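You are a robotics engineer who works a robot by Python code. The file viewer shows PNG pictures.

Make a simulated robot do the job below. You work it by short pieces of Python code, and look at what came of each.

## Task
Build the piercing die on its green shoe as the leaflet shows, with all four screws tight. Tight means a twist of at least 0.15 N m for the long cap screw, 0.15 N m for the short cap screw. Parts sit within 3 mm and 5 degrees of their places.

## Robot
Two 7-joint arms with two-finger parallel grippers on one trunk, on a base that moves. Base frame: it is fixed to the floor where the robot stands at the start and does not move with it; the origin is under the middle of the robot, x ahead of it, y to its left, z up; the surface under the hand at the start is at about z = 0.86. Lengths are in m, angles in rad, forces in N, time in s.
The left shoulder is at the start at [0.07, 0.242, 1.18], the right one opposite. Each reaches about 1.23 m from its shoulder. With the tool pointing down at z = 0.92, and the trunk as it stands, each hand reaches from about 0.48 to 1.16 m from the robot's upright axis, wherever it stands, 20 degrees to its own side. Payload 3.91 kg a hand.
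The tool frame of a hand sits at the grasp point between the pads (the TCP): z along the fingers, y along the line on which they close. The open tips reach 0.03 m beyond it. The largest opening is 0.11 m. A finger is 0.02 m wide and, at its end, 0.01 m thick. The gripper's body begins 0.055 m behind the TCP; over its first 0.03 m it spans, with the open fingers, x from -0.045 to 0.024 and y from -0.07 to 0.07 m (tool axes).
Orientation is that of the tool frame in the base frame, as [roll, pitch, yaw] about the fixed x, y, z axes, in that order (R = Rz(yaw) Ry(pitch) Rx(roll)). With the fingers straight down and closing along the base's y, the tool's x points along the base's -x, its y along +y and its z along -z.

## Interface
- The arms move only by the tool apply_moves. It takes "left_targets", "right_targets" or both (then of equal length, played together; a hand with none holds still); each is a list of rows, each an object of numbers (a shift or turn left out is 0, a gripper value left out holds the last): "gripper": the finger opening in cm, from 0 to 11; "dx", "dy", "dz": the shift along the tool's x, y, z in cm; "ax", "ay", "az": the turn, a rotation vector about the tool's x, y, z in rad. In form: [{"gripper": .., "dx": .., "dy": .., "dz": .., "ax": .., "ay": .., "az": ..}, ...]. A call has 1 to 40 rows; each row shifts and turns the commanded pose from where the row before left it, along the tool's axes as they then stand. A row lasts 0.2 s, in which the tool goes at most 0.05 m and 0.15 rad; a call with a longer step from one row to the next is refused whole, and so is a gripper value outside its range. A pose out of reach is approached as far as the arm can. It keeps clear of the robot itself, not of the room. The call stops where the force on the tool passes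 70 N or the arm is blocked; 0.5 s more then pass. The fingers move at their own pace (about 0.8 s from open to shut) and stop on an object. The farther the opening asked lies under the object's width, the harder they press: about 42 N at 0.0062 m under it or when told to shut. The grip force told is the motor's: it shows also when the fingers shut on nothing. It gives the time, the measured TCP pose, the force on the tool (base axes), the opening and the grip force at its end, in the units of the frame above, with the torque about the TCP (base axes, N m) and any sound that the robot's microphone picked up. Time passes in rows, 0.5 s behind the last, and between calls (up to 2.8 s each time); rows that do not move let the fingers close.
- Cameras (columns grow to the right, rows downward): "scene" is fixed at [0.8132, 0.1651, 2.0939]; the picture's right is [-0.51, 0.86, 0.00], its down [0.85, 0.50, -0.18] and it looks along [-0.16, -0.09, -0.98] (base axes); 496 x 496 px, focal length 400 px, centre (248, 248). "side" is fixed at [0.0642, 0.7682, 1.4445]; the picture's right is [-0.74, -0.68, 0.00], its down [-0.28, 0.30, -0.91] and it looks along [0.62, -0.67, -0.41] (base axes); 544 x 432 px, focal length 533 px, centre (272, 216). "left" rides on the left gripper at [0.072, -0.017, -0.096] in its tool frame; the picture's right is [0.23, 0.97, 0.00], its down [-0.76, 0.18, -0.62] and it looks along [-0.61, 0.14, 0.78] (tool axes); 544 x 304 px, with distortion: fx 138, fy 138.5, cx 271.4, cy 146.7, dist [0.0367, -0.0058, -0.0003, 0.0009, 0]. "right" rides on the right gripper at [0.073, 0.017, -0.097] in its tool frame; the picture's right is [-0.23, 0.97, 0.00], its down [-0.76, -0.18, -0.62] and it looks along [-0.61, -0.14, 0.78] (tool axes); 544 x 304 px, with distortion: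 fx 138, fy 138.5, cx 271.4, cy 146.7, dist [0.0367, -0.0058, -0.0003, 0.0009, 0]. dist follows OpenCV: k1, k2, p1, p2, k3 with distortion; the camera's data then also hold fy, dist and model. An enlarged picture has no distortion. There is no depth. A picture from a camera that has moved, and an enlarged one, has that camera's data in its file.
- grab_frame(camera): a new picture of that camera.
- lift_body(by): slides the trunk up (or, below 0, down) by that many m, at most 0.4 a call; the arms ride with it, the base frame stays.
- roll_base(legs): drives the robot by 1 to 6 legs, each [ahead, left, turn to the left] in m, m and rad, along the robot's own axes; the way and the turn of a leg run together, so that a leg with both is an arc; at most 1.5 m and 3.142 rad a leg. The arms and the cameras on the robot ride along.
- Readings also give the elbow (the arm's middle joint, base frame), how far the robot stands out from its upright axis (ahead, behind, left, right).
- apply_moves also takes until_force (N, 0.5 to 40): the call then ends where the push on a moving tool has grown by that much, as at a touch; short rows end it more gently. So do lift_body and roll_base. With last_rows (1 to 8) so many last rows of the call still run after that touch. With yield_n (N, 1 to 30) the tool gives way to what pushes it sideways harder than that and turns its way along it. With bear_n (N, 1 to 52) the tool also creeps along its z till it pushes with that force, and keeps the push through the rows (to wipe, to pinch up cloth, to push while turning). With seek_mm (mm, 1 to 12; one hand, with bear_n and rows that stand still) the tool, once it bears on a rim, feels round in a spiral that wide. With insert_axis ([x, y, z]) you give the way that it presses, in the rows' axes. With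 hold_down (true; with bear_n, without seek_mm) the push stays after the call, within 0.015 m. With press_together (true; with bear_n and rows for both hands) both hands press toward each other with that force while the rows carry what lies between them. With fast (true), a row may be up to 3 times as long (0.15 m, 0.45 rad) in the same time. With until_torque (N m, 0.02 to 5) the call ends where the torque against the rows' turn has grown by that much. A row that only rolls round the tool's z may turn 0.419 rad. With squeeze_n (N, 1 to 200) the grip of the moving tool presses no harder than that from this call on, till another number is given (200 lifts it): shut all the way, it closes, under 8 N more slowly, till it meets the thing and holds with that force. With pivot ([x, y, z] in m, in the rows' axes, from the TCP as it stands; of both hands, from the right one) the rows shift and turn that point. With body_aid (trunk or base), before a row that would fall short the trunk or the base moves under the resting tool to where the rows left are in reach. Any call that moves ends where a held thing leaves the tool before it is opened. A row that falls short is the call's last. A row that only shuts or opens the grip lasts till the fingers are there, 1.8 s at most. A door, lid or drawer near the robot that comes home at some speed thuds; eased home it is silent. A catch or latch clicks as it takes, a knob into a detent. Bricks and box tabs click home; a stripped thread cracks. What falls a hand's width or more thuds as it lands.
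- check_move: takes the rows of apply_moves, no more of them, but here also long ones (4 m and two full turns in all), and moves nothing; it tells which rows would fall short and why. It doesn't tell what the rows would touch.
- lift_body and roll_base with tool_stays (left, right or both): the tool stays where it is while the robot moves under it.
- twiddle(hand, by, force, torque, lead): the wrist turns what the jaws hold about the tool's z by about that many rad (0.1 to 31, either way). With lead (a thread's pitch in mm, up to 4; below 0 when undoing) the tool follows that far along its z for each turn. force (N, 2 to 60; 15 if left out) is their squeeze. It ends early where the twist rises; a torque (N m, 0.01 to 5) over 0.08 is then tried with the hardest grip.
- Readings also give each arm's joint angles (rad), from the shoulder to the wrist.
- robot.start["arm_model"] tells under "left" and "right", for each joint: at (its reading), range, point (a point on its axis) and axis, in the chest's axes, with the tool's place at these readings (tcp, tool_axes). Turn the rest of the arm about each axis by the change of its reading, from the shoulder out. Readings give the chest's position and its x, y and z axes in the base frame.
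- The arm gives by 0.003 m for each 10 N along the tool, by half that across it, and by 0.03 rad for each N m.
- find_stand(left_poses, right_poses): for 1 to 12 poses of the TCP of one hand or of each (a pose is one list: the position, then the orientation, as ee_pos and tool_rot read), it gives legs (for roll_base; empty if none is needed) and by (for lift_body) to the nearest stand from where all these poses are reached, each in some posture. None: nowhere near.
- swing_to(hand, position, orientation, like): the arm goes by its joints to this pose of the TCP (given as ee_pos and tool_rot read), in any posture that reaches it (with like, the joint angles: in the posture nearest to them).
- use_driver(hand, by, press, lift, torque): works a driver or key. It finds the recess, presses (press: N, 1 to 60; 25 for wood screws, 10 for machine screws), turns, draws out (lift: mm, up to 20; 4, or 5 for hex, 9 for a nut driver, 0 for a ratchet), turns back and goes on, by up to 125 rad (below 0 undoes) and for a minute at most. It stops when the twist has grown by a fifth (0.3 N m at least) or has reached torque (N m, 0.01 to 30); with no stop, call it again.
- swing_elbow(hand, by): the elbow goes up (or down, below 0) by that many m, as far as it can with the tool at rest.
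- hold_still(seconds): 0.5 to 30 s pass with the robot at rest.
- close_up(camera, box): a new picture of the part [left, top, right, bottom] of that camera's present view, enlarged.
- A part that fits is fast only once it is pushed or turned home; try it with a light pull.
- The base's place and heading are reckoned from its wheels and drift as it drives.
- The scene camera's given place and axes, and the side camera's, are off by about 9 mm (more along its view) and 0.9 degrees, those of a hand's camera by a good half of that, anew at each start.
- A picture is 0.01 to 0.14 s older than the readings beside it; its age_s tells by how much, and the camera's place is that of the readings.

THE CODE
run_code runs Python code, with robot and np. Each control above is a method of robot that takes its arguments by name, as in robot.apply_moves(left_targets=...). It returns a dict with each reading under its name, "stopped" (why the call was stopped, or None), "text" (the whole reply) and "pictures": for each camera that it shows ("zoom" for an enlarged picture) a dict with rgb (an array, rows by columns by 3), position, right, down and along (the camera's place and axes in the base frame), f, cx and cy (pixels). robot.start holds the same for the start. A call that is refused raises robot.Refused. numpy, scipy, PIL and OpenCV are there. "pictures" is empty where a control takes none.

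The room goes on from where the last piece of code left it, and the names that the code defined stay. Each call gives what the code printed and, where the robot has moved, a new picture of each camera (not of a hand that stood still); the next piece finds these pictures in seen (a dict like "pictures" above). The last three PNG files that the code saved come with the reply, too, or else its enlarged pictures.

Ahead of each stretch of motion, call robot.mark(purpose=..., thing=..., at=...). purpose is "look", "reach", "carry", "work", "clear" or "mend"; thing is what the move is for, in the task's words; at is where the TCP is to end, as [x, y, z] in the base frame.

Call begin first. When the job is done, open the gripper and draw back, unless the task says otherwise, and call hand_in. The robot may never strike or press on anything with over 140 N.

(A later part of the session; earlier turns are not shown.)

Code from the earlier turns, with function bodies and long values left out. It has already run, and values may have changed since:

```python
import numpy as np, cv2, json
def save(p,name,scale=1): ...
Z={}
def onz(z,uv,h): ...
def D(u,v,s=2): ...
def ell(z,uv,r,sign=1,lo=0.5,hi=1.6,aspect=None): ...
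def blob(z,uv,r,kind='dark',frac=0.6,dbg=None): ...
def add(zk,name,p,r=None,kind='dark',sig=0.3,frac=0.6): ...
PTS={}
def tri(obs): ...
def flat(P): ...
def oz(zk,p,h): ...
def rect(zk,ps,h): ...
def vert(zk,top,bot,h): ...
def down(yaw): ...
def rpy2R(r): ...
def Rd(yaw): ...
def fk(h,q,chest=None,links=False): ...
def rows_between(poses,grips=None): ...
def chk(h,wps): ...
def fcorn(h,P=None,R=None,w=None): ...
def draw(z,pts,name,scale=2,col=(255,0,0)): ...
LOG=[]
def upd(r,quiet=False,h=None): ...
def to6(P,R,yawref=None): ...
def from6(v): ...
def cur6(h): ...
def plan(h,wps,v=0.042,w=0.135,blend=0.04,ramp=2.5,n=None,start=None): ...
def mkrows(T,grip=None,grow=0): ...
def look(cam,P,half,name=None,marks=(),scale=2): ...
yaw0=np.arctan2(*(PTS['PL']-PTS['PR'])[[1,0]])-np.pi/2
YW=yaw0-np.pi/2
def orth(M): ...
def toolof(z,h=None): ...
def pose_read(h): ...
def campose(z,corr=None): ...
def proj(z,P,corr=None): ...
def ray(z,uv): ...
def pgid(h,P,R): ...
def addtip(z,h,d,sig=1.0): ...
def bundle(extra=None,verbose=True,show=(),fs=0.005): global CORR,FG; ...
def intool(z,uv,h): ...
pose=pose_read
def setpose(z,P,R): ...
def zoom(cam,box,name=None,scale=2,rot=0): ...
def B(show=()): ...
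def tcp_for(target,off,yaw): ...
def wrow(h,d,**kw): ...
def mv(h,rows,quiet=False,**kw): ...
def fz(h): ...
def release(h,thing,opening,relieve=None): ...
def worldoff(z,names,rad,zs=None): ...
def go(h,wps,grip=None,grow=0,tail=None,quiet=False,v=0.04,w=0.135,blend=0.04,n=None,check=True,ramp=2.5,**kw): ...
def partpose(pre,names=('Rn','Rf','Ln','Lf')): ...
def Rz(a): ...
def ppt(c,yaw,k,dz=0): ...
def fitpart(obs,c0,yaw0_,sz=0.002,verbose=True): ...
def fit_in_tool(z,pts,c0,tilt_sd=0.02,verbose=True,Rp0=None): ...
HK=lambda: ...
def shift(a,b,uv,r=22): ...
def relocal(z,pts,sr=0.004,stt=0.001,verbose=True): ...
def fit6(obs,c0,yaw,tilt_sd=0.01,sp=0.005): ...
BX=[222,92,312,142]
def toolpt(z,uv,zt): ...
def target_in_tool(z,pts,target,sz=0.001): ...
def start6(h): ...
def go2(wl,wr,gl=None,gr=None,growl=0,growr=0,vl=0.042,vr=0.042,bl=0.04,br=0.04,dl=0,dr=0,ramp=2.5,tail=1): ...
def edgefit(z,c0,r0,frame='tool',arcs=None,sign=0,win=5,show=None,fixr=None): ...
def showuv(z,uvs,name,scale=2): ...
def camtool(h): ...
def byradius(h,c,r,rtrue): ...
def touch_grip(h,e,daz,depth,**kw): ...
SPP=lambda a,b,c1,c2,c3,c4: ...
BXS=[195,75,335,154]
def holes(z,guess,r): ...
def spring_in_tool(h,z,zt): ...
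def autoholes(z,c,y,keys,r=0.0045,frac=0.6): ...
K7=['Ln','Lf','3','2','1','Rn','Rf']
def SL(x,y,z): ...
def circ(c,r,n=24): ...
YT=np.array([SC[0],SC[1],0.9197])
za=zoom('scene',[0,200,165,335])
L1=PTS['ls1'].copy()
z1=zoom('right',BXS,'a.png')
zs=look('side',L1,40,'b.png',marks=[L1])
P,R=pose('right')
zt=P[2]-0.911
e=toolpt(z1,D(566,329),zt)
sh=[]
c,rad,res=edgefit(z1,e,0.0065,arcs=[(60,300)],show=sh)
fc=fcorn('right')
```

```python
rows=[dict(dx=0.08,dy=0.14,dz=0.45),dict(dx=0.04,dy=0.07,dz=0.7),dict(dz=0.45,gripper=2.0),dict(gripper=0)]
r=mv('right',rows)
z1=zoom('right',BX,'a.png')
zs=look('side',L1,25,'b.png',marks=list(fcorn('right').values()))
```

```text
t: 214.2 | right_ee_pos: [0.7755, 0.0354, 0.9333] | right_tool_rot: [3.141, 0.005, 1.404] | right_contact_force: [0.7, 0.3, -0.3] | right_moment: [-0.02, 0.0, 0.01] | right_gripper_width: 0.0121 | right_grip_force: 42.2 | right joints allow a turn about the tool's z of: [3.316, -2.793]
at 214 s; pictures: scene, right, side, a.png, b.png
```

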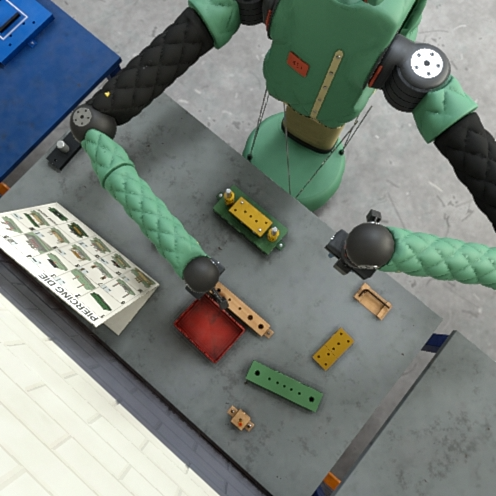

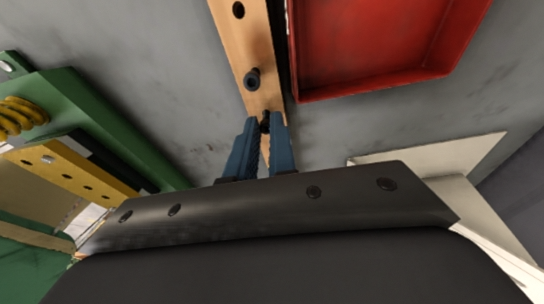

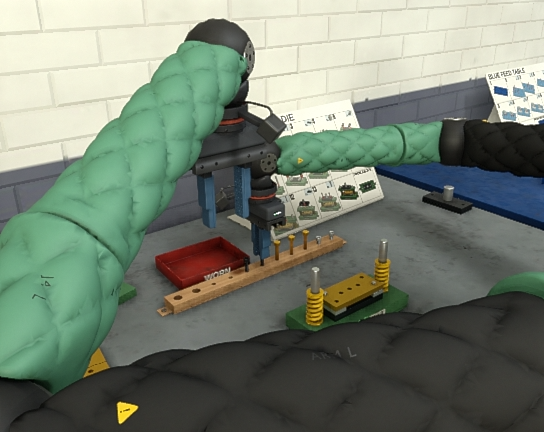

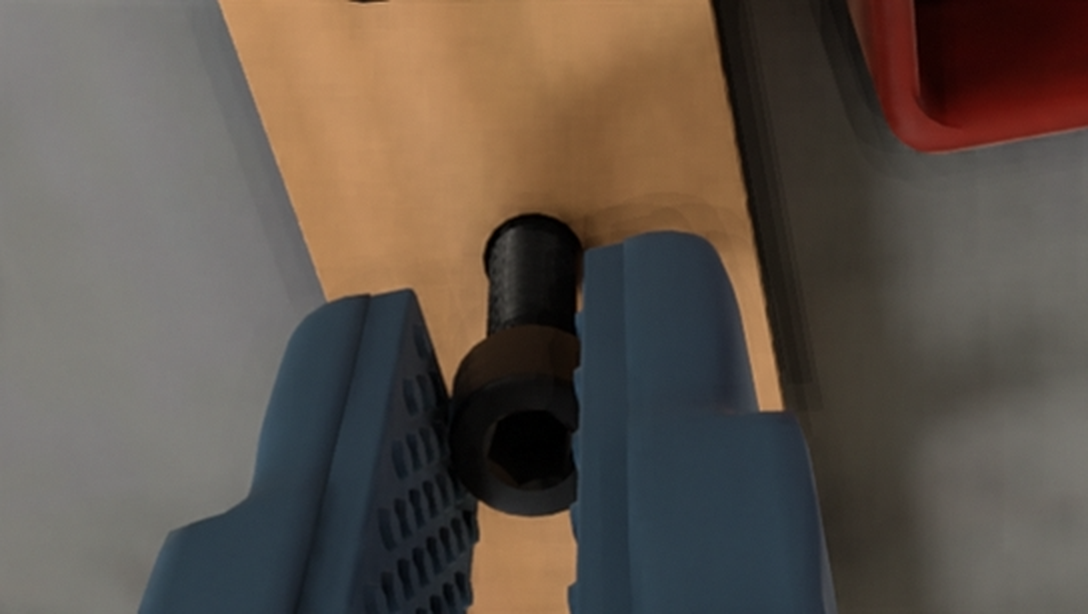

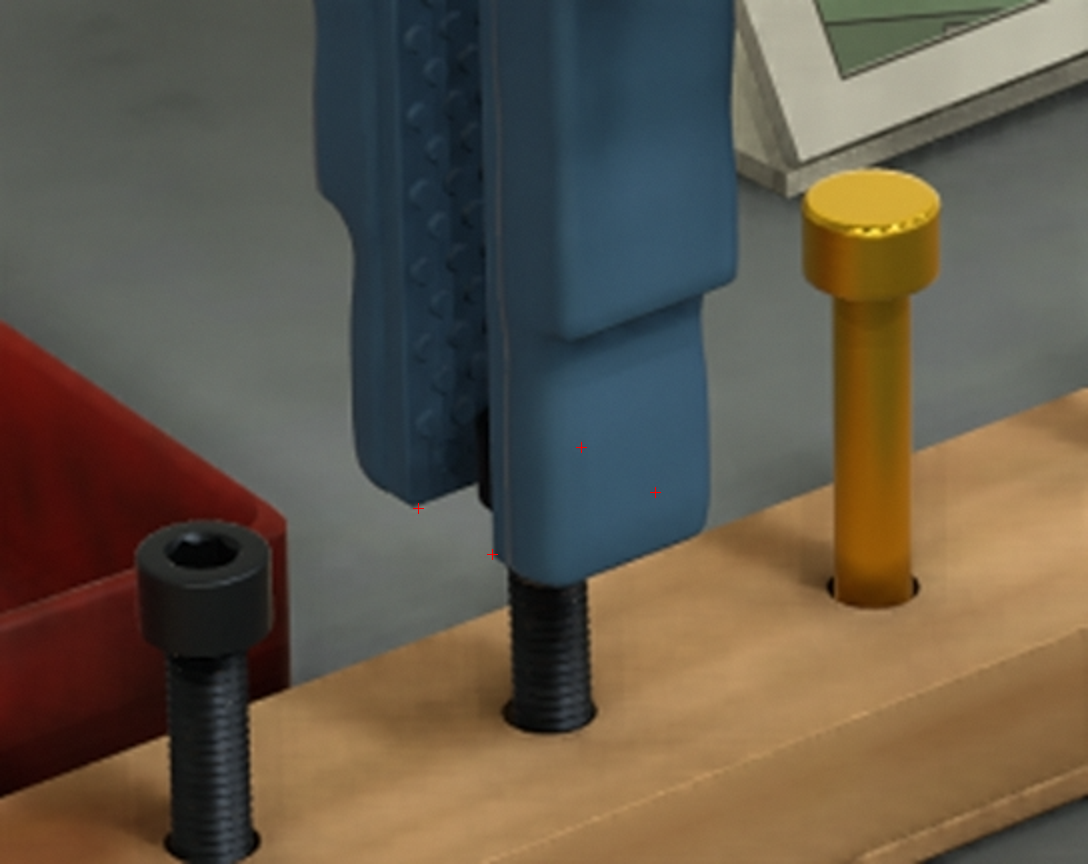

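```python
P,R=pose('right')
hd=toolpt(z1,D(529,448),0.0223);print('head',hd*1000,'rack',toolpt(z1,D(533,262),P[2]-0.879)*1000)
HRf=ppt(YT,yaw0,'Rf');HLn=ppt(YT,yaw0,'Ln')
robot.mark(purpose='carry',thing='long cap screw',at=[float(HRf[0]),float(HRf[1]),0.958])
r=go('right',[[P[0],P[1],1.005,YW],[HRf[0]+0.02,HRf[1],1.008,YW],[HRf[0],HRf[1],0.9955,YW]],v=0.032,blend=[0.04,0.03],ramp=3,tail=[{}])
z1=zoom('right',BX,'a.png')
zs=look('side',HRf+[0,0,0.015],25,'b.png',marks=[HRf])
zl=look('left',HRf+[0,0,0.01],22,'c.png',marks=[HRf])
```

```text
head [-1.5035 -0.2507 22.3   ] rack [-1.2382 -0.972  54.3   ]
t: 217.0 | right_ee_pos: [0.551, -0.006, 0.998] | right_tool_rot: [3.141, 0.005, 1.404] | right_contact_force: [-0.7, -0.4, -0.1] | right_moment: [-0.04, -0.03, 0.0] | right_gripper_width: 0.0121 | right_grip_force: 42.2 | right joints allow a turn about the tool's z of: [2.793, -3.142]
  rows 13 err [ 0.4  0.5  2.5  2.   0.6 -5. ]
at 217 s; pictures: scene, right, side, a.png, b.png, c.png
```

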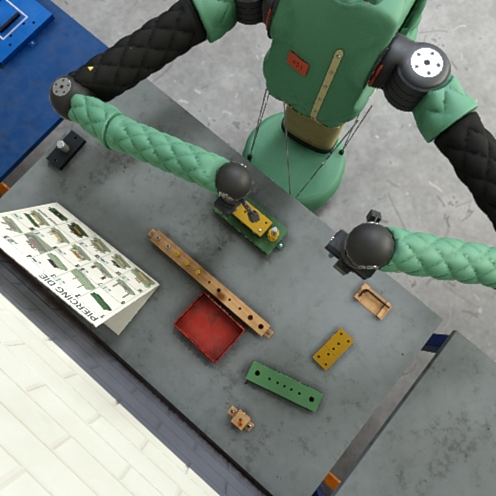

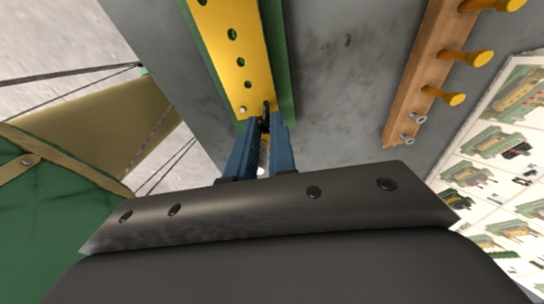

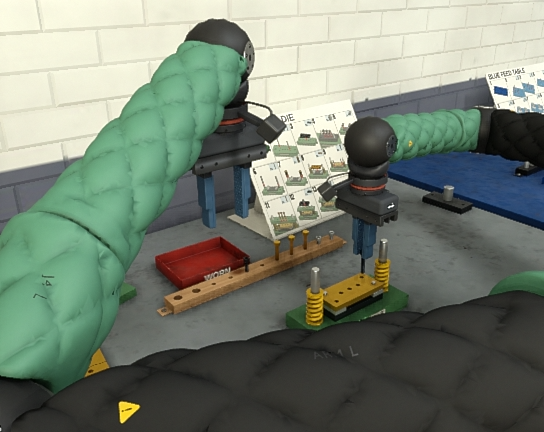

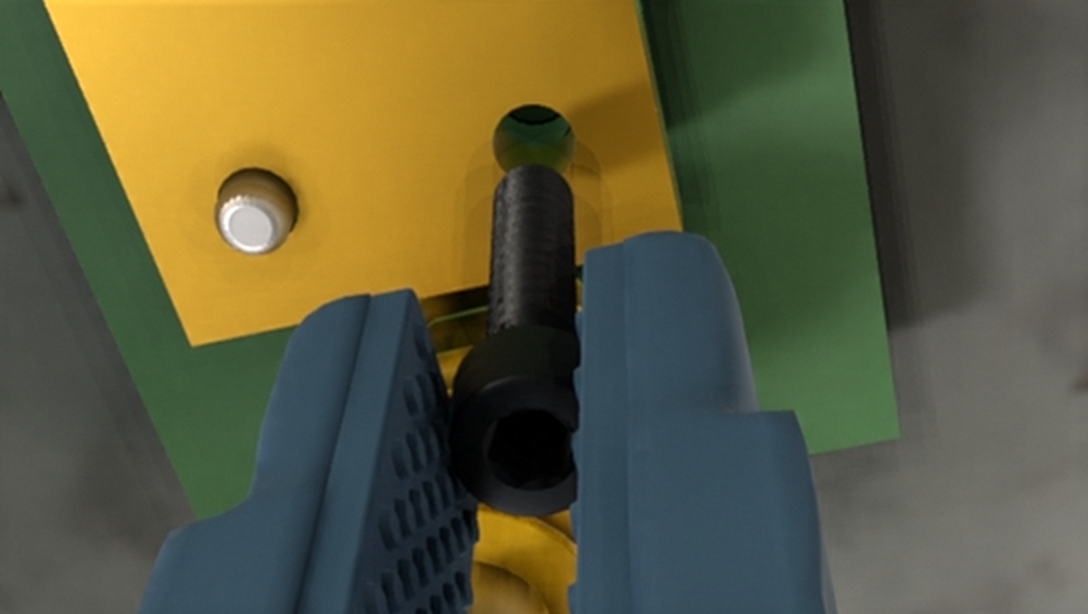

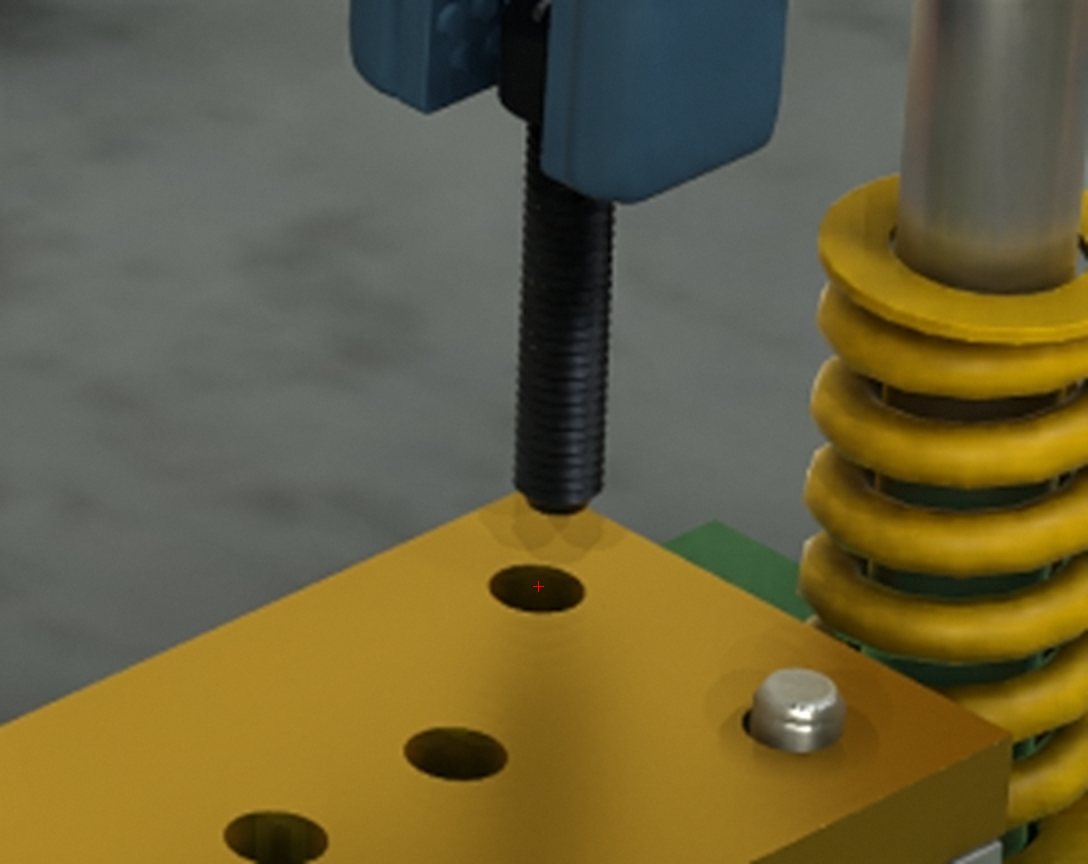

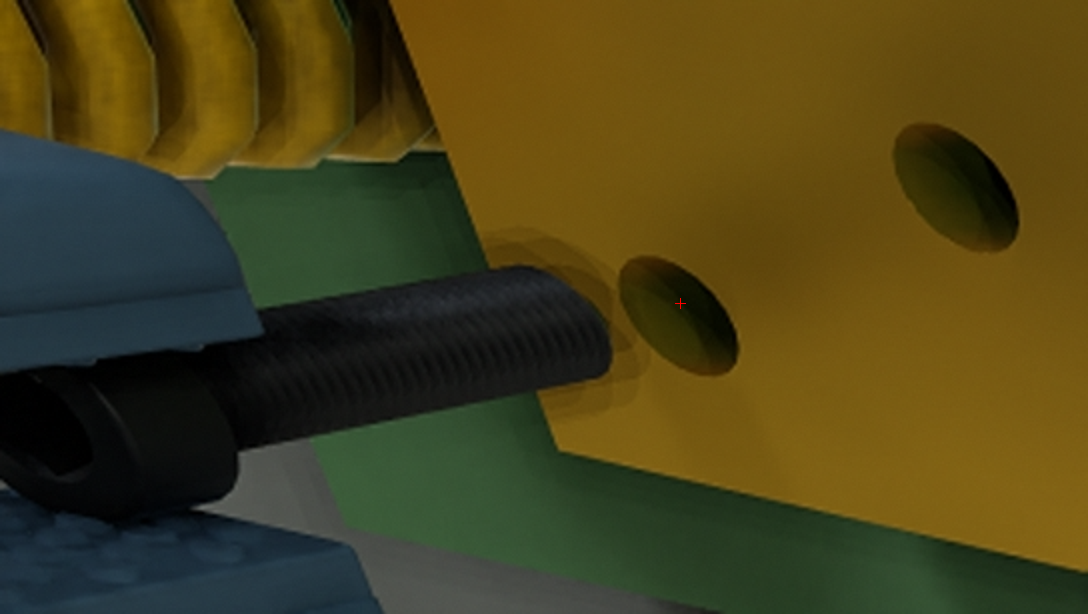

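```python
tip=tri([(zs,D(559,485)),(zl,D(557,323))]);hol=tri([(zs,D(537,589)),(zl,D(679,316))])
P,R=pose('right')
print(tip,hol,'tool mm',np.round(R.T@(hol-tip)*1000,2),'tip in tool',np.round(R.T@(tip-P)*1000,2))
print('hand cam hole',toolpt(z1,D(534,142),P[2]-0.9197)*1000,'tip',toolpt(z1,D(533,203),0.0685)*1000)
```

```text
[ 0.5513 -0.01    0.9282] [ 0.5518 -0.0084  0.9182] tool mm [ 1.74  0.18 10.03] tip in tool [-3.56  0.95 69.81]
hand cam hole [ 0.5751 -1.2343 78.3   ] tip [-1.6682 -1.5739 68.5   ]
at 217 s; pictures: none, as the robot has not moved
```

```python
rows=[dict(dx=0.19,dy=0.025,dz=0.3),dict(dz=0.35),dict(dz=0.3)]+[dict(dz=0.45)]*8
r=mv('right',rows,until_force=8)
z1=zoom('right',BX,'a.png')
zs=look('side',HRf+[0,0,0.015],25,'b.png',marks=[HRf])
```

```text
t: 219.9 | right_ee_pos: [0.5499, -0.0038, 0.9535] | right_tool_rot: [-3.138, 0.004, 1.406] | right_contact_force: [-3.0, 2.1, 1.3] | right_moment: [-0.03, 0.08, -0.02] | right_gripper_width: 0.012 | right_grip_force: 41.8 | right joints allow a turn about the tool's z of: [2.793, -3.142] | stopped in row 11 (right hand): the force on the tool changed by as much as was asked; the commanded pose now lies on the row's line, as far along as the tool got
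at 220 s; pictures: scene, right, side, a.png, b.png
```

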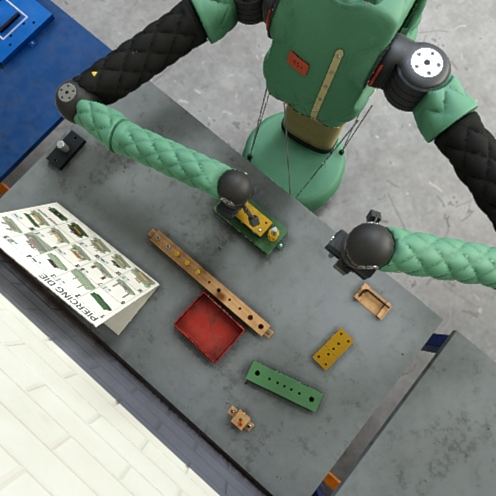

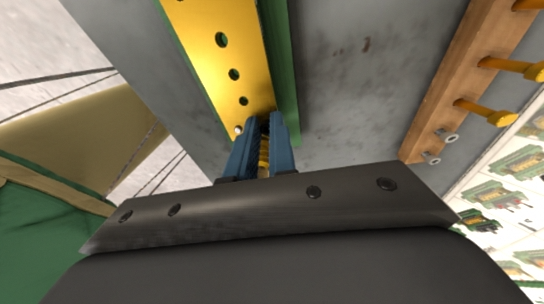

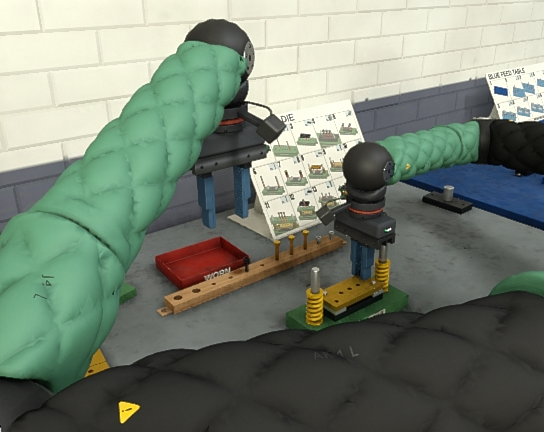

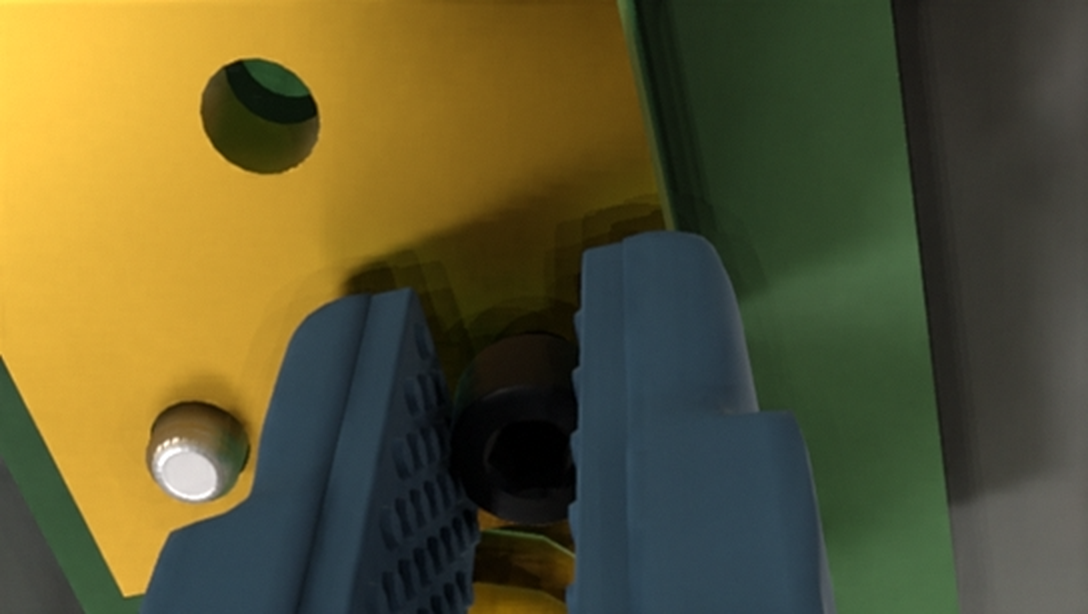

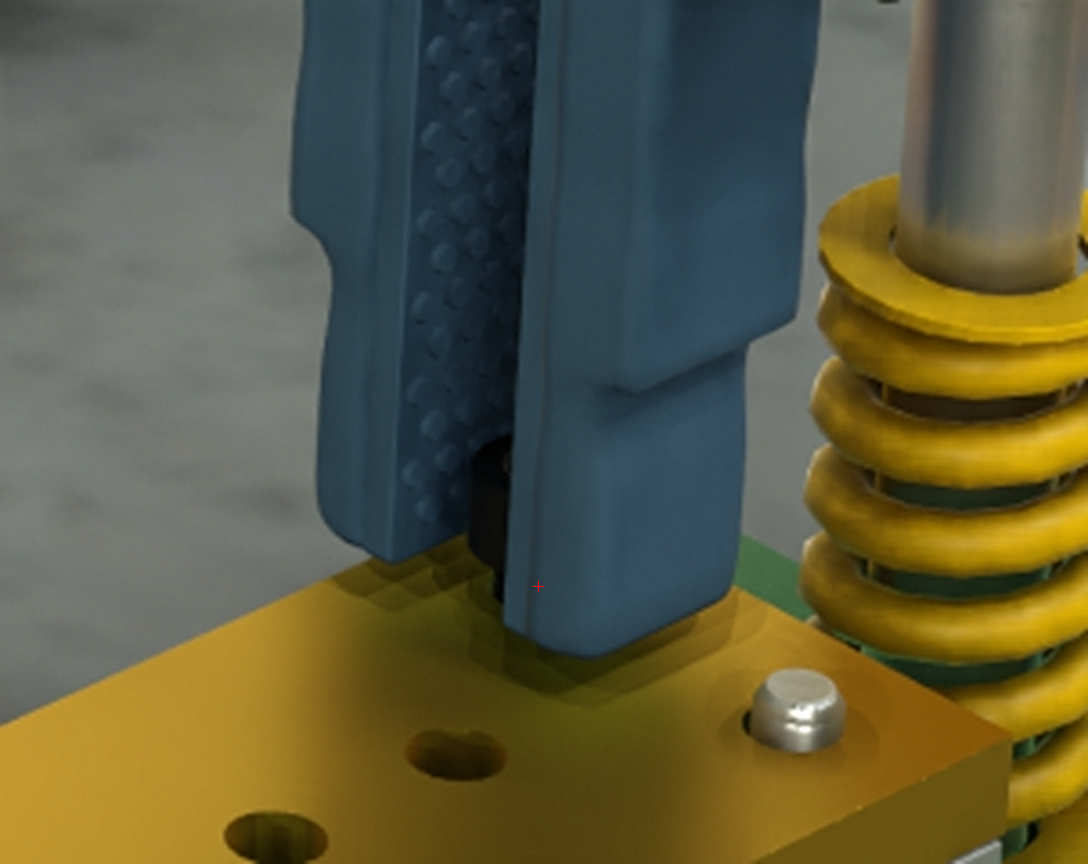

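```python
hd=toolpt(z1,D(529,456),0.0223);print('head',hd*1000)
robot.mark(purpose='work',thing='long cap screw',at=[float(HRf[0]),float(HRf[1]),0.951])
r=mv('right',[dict(gripper=2.0),dict(dx=-0.2,dy=-0.07,dz=-0.1)])
z1=zoom('right',BX,'a.png')
zs=look('side',HRf+[0,0,0.015],25,'b.png',marks=[HRf])
```

```text
head [-2.2076 -0.4317 22.3   ]
t: 220.9 | right_ee_pos: [0.5527, -0.0062, 0.9548] | right_tool_rot: [3.136, -0.002, 1.404] | right_contact_force: [0.6, 0.0, 0.4] | right_moment: [0.03, 0.02, 0.0] | right_gripper_width: 0.02 | right_grip_force: 0.1 | right joints allow a turn about the tool's z of: [2.793, -3.142]
at 221 s; pictures: scene, right, side, a.png, b.png
```

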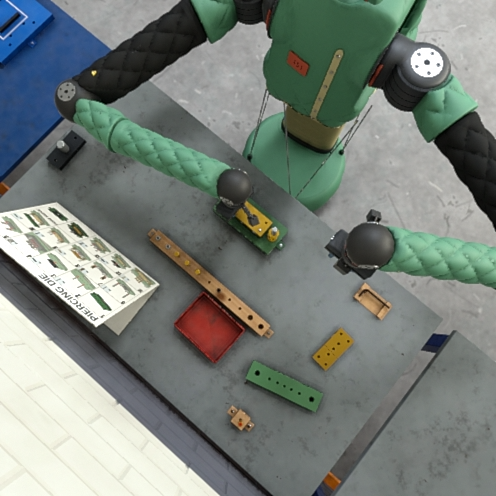

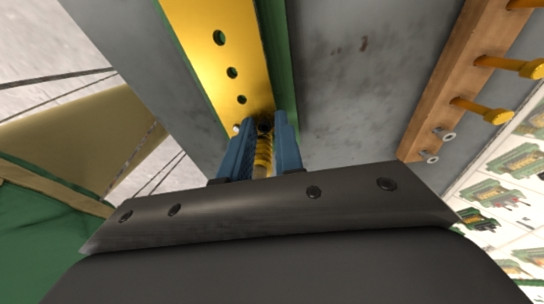

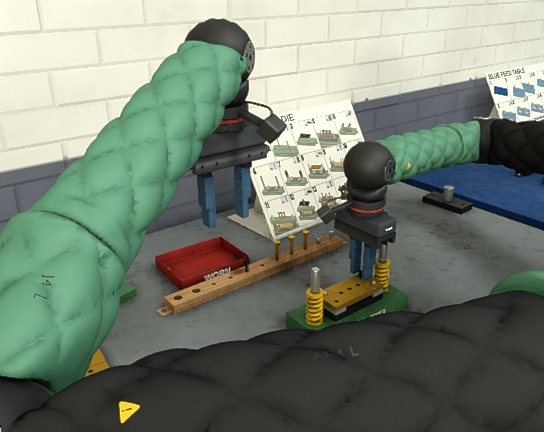

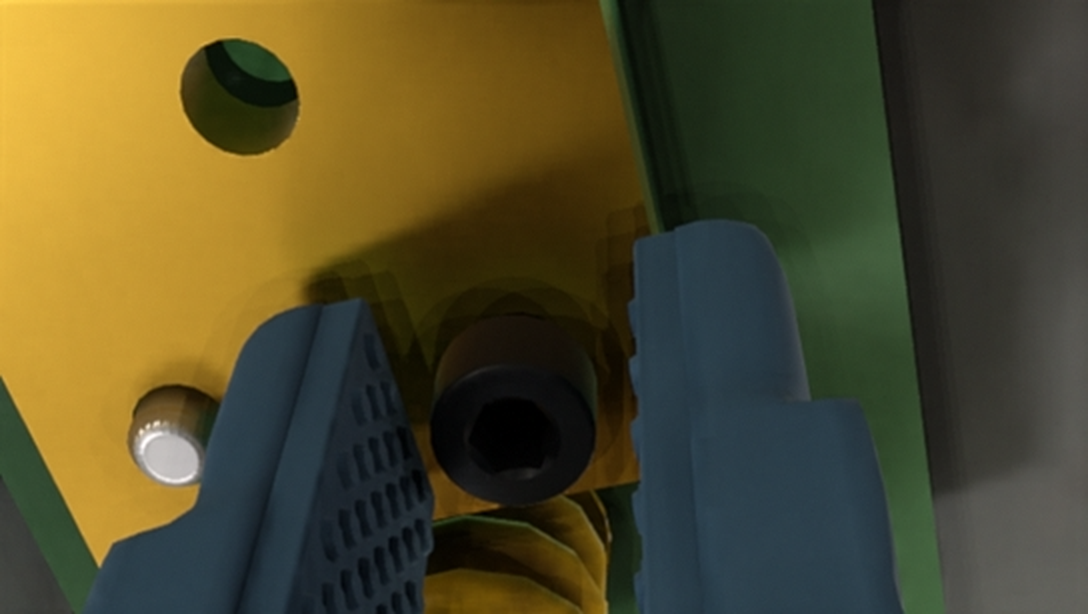

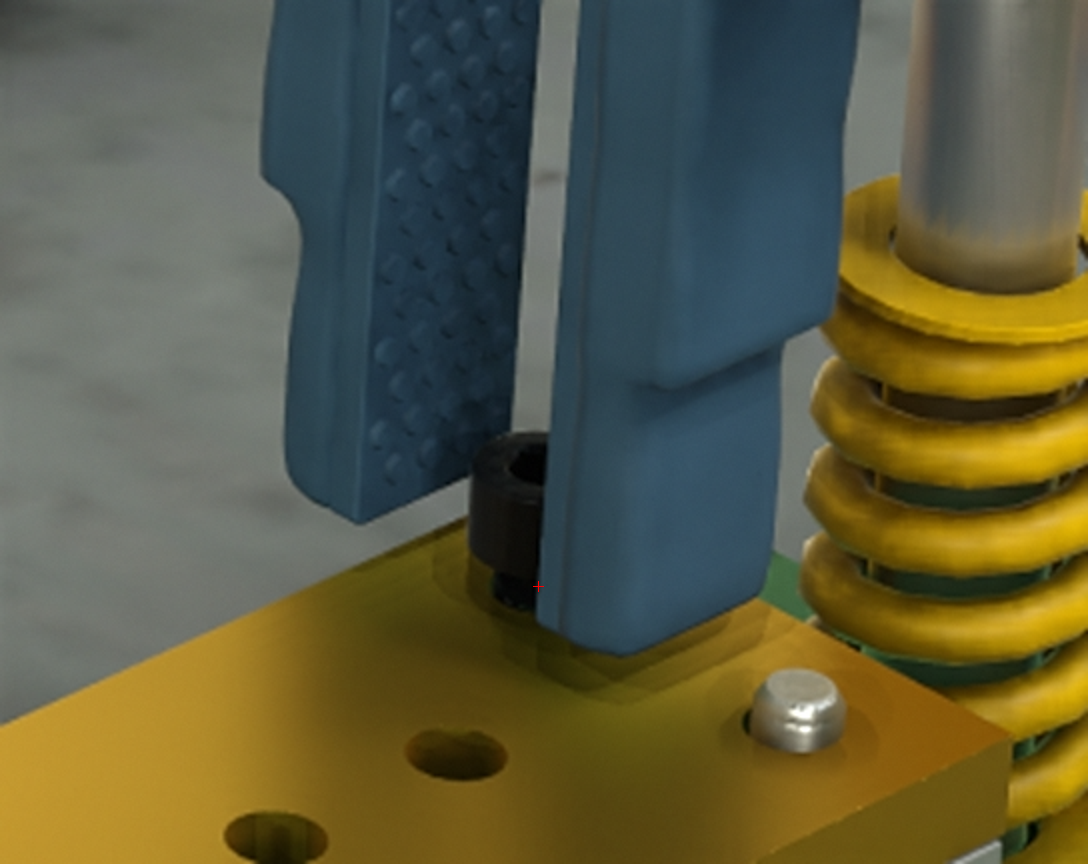

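```python
P,R=pose('right')
for zt in (0.0225,0.0235,0.0245):
    e=toolpt(z1,D(513,435),zt);c,rad,res=edgefit(z1,e,0.0065,arcs=[(70,290)]);print(np.round(c*1000,2),round(rad*1000,2),res)
draw(zs,circ(HRf+[0,0,0.0118],0.0065,16)+circ(HRf+[0,0,0.0038],0.0065,16)+list(fcorn('right').values()),'b.png',2)
```

```text
[-0.28 -1.25 22.5 ] 6.42 0.04507979830841499
[-0.84 -1.44 23.5 ] 6.49 0.05034052861383875
[-1.43 -1.64 24.5 ] 6.54 0.04708076707189615
at 221 s; pictures: b.png
```

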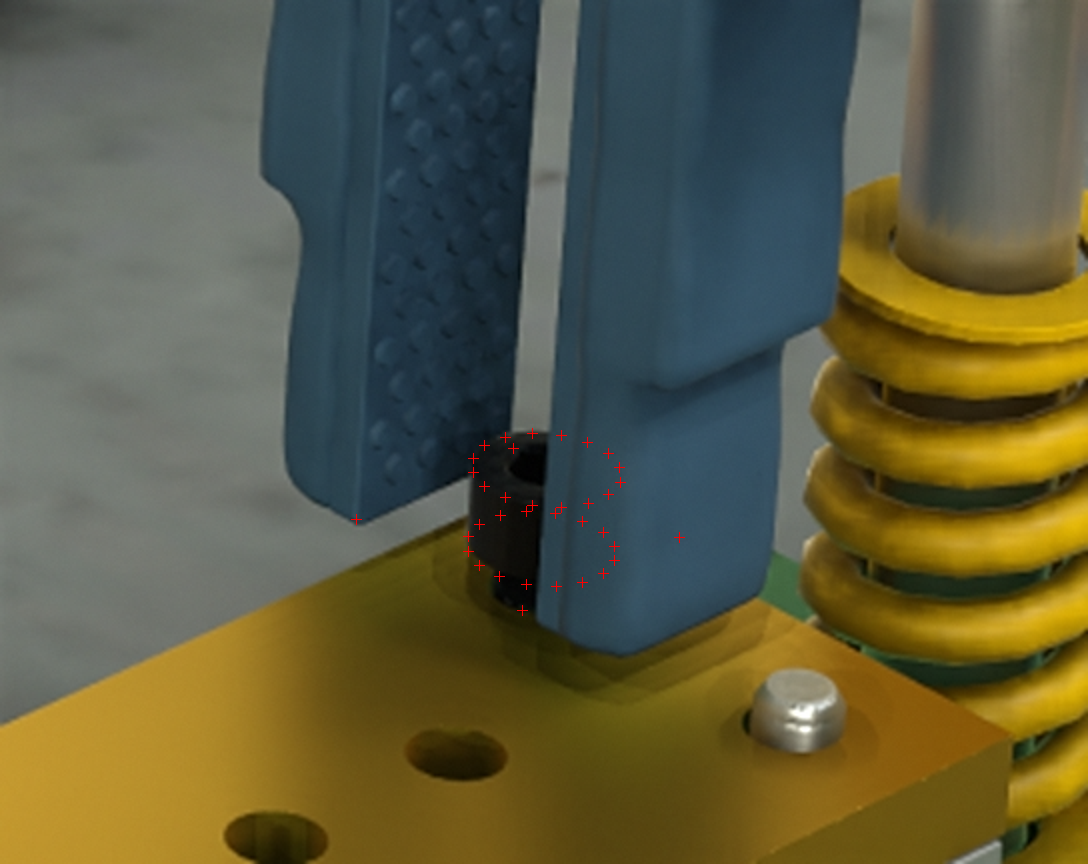

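```python
r=mv('right',[dict(dx=-0.06,dy=-0.1,gripper=1.6)],quiet=True)
r=upd(robot.twiddle(hand='right',by=31,force=15,torque=0.25,lead=1.25),h='right')
print(r['text'])
z1=zoom('right',BX,'a.png')
zs=look('side',HRf+[0,0,0.015],25,'b.png',marks=[HRf])
```

```text
t: 286.7 | right_ee_pos: [0.551, -0.0073, 0.9513] | right_tool_rot: [3.127, -0.01, -1.052] | right_contact_force: [0.2, -0.1, 0.6] | right_mean force: [-0.16, -0.37, -0.68] | right_moment: [0.03, 0.02, -0.01] | right_gripper_width: 0.0211 | right_grip_force: 0.0 | fingers rolled: 21.293 | strokes: 8
t: 286.7
left_ee_pos: [0.578, 0.3093, 1.1688]
left_tool_rot: [-3.139, 0.003, 2.973]
left_contact_force: [0.6, -0.3, 0.6]
left_mean force: [0.04, 0.05, -0.11]
left_moment: [0.02, -0.01, 0.01]
left_gripper_width: 0.0425
left_grip_force: 0.0
left_joint angles: [1.573, 1.126, -1.155, 2.213, 1.819, -1.895, 0.96]
left_elbow: [0.3347, 0.717, 1.1915]
right_ee_pos: [0.551, -0.0073, 0.9513]
right_tool_rot: [3.127, -0.01, -1.052]
right_contact_force: [0.2, -0.1, 0.6]
right_mean force: [-0.16, -0.37, -0.68]
right_moment: [0.03, 0.02, -0.01]
right_gripper_width: 0.0211
right_grip_force: 0.0
right_joint angles: [1.087, 0.497, -1.14, 2.222, -1.815, 1.974, 2.635]
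right_elbow: [0.5113, -0.4721, 0.965]
trunk travel left (down, up): [-0.623, 0.317]
robot x, y, heading: [-0.0016, 0.0006, -0.005]
stands out: [0.638, 0.27, 0.808, 0.558]
chest position: [0.0099, 0.0023, 1.1776]
chest axes: [[1.0, 0.0, -0.0085], [0.0, 1.0, -0.0023], [0.0085, 0.0023, 1.0]]
fingers rolled: 21.293
strokes: 8
at 287 s; pictures: scene, right, side, a.png, b.png
```

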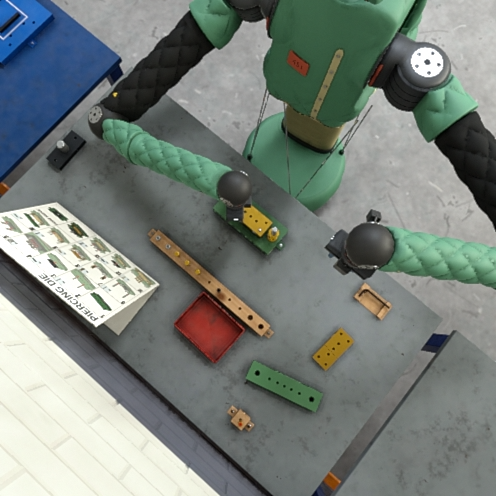

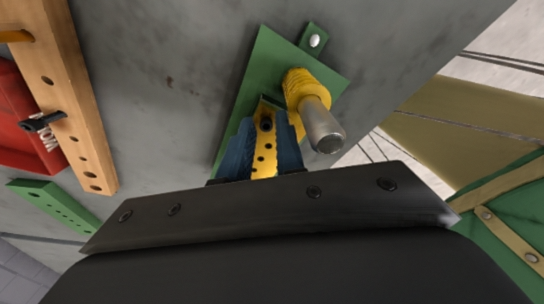

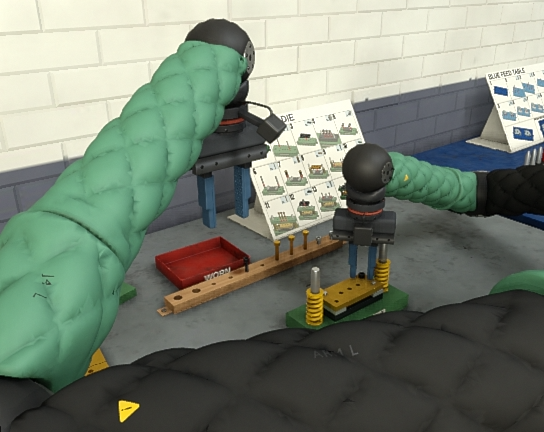

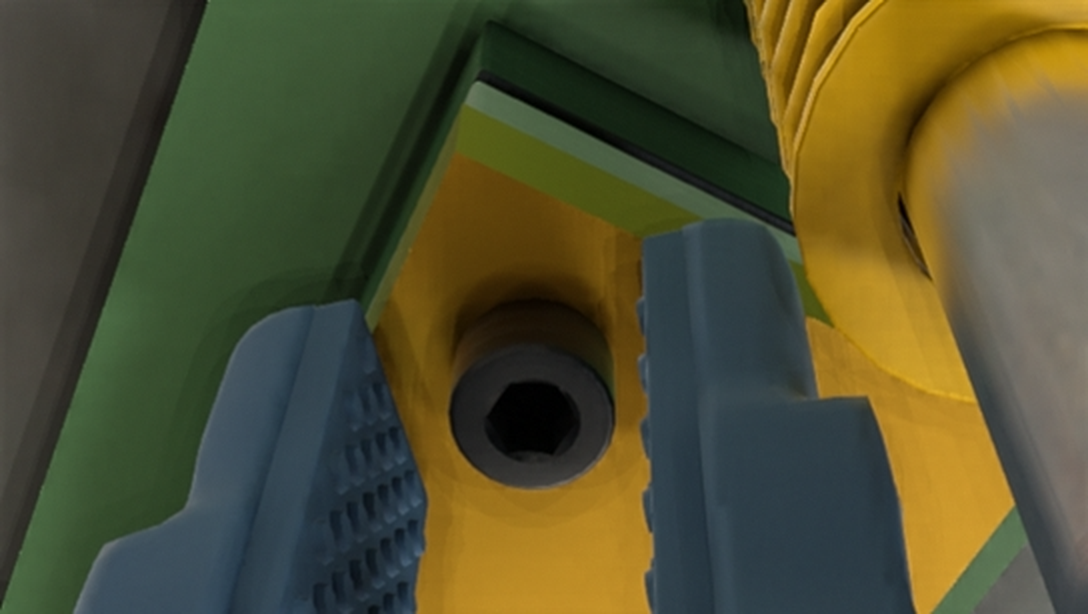

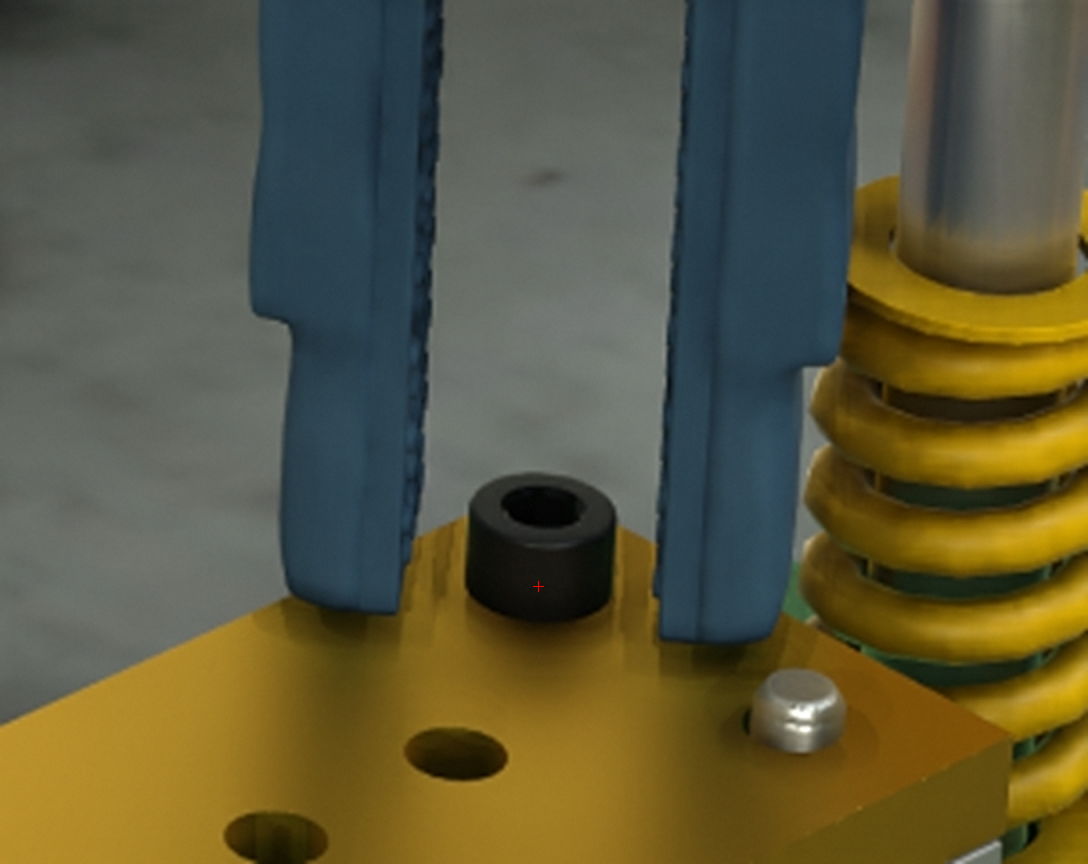

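```python
print({k:v for k,v in r.items() if k not in('text','pictures') and not k.startswith('left')})
zs=look('side',HRf+[0,0,0.005],10,'b.png',marks=circ(HRf+[0,0,0.008],0.0065,16)+circ(HRf,0.0065,16))
```

```text
{'stopped': None, 't': 286.7, 'right_ee_pos': [0.551, -0.0073, 0.9513], 'right_tool_rot': [3.127, -0.01, -1.052], 'right_contact_force': [0.2, -0.1, 0.6], 'right_mean force': [-0.16, -0.37, -0.68], 'right_moment': [0.03, 0.02, -0.01], 'right_gripper_width': 0.0211, 'right_grip_force': 0.0, 'right_joint angles': [1.087, 0.497, -1.14, 2.222, -1.815, 1.974, 2.635], 'right_elbow': [0.5113, -0.4721, 0.965], 'trunk travel left (down, up)': [-0.623, 0.317], 'robot x, y, heading': [-0.0016, 0.0006, -0.005], 'stands out': [0.638, 0.27, 0.808, 0.558], 'chest position': [0.0099, 0.0023, 1.1776], 'chest axes': [[1.0, 0.0, -0.0085], [0.0, 1.0, -0.0023], [0.0085, 0.0023, 1.0]], 'fingers rolled': 21.293, 'strokes': 8}
at 287 s; pictures: b.png
```

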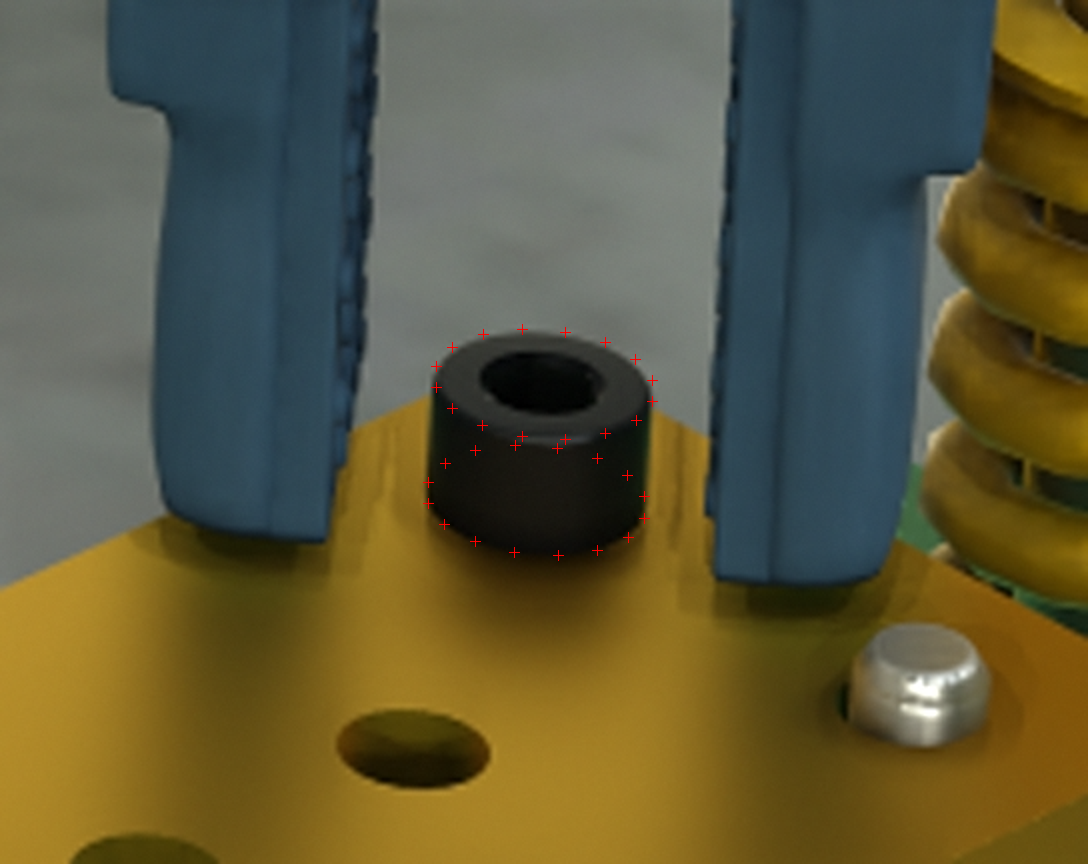

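```python
r=mv('right',[dict(az=-0.2),dict(az=-0.4),dict(az=-0.41),dict(az=-0.41),dict(az=-0.41),dict(az=-0.41),dict(az=-0.35),dict(az=-0.15,gripper=1.7),dict(gripper=0)],squeeze_n=200)
r=mv('right',[dict(az=0.08)]*30,until_torque=0.25)
print(r['text'][-400:])
print(cur6('right')[3]-YW)
z1=zoom('right',BX,'a.png')
```

```text
t: 289.5 | right_ee_pos: [0.5504, -0.0058, 0.951] | right_tool_rot: [-3.134, 0.013, 1.682] | right_contact_force: [-1.9, -0.8, 0.8] | right_moment: [-0.03, 0.02, -0.03] | right_gripper_width: 0.0119 | right_grip_force: 42.0 | right joints allow a turn about the tool's z of: [3.142, -2.793]
t: 296.6 | right_ee_pos: [0.5506, -0.0063, 0.9507] | right_tool_rot: [3.131, -0.001, -0.706] | right_contact_force: [-1.0, -2.6, -0.1] | right_moment: [0.05, 0.01, 0.13] | right_gripper_width: 0.0118 | right_grip_force: 42.0 | right joints allow a turn about the tool's z of: [0.698, -5.236]
, 0.569, -1.415, 2.224, -1.695, 1.717, 2.337]
right_elbow: [0.5343, -0.502, 1.0784]
right joints allow a turn about the tool's z of: [0.698, -5.236]
trunk travel left (down, up): [-0.623, 0.317]
robot x, y, heading: [-0.0016, 0.0006, -0.005]
stands out: [0.638, 0.27, 0.808, 0.583]
chest position: [0.0103, 0.0012, 1.1773]
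chest axes: [[1.0, 0.0, -0.0086], [0.0, 1.0, -0.0018], [0.0086, 0.0018, 1.0]]
-2.1080148353603136
at 297 s; pictures: scene, right, side, a.png
```

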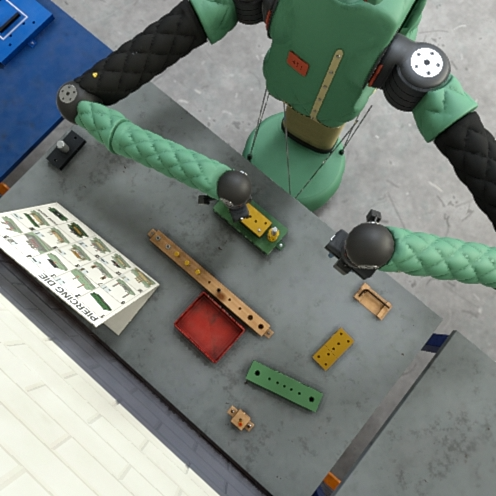

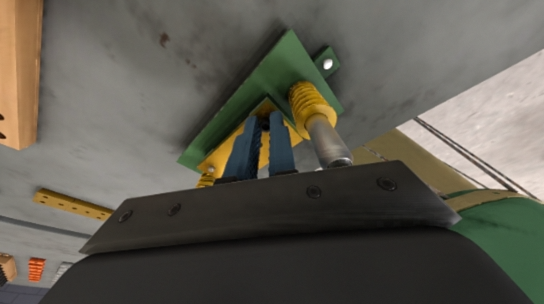

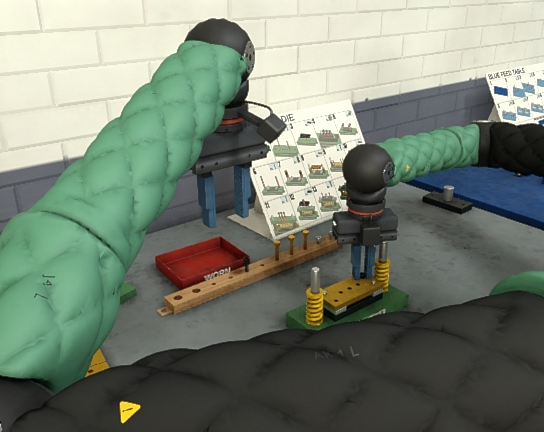

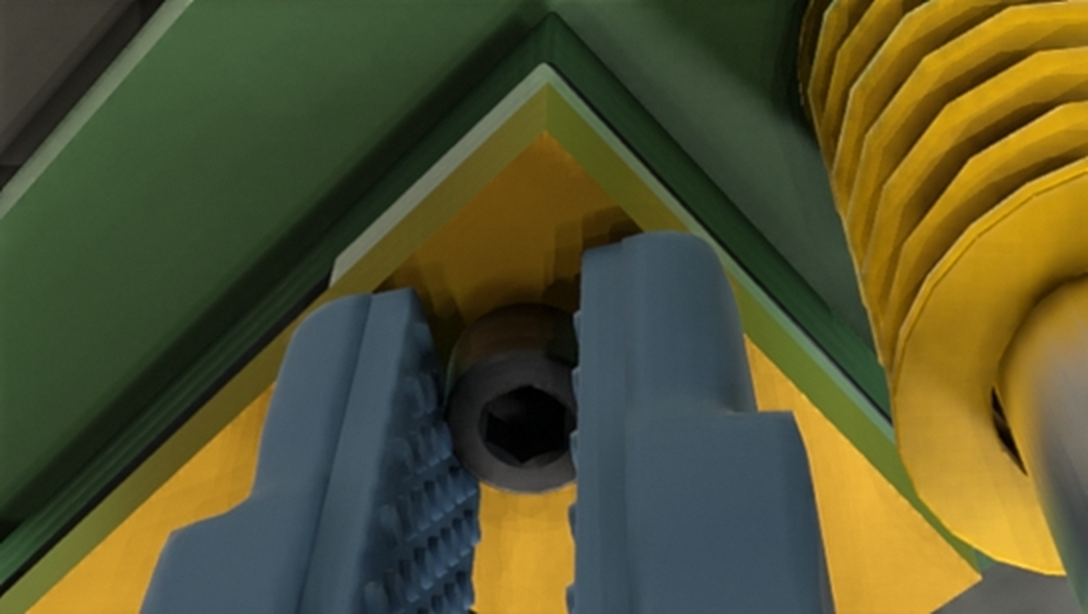

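```python
def hexang(z,uvs,zt=0.0235):
    Q=np.array([toolpt(z,D(*u),zt)[:2] for u in uvs]);c=Q.mean(0);a=np.arctan2(*(Q-c).T[::-1])
    return np.degrees(np.angle(np.exp(6j*a).mean())/6),np.round(np.linalg.norm(Q-c,axis=1)*1000,2)
print('before',hexang(z1,[(485,420),(508,385),(556,382),(580,417),(558,455),(509,458)]))
print('after',hexang(z1,[(527,385),(482,405),(484,448),(527,466),(570,445),(570,403)]))
zz=zoom('right',[254,119,278,133])
im=np.clip((zz['rgb'].astype(float)/255)**0.6*330,0,255).astype(np.uint8);save(im,'a.png',2)
print([ (l['t'],l.get('right_moment')) for l in LOG[-4:]])
```

```text
before (np.float64(-18.30199640841602), array([3.69, 3.55, 3.81, 3.67, 3.71, 3.97]))
after (np.float64(12.475146744259222), array([3.59, 3.85, 3.95, 3.68, 3.77, 3.94]))
[(221.6, [0.0, -0.01, 0.04]), (286.7, [0.03, 0.02, -0.01]), (289.5, [-0.03, 0.02, -0.03]), (296.6, [0.05, 0.01, 0.13])]
at 297 s; pictures: a.png
```

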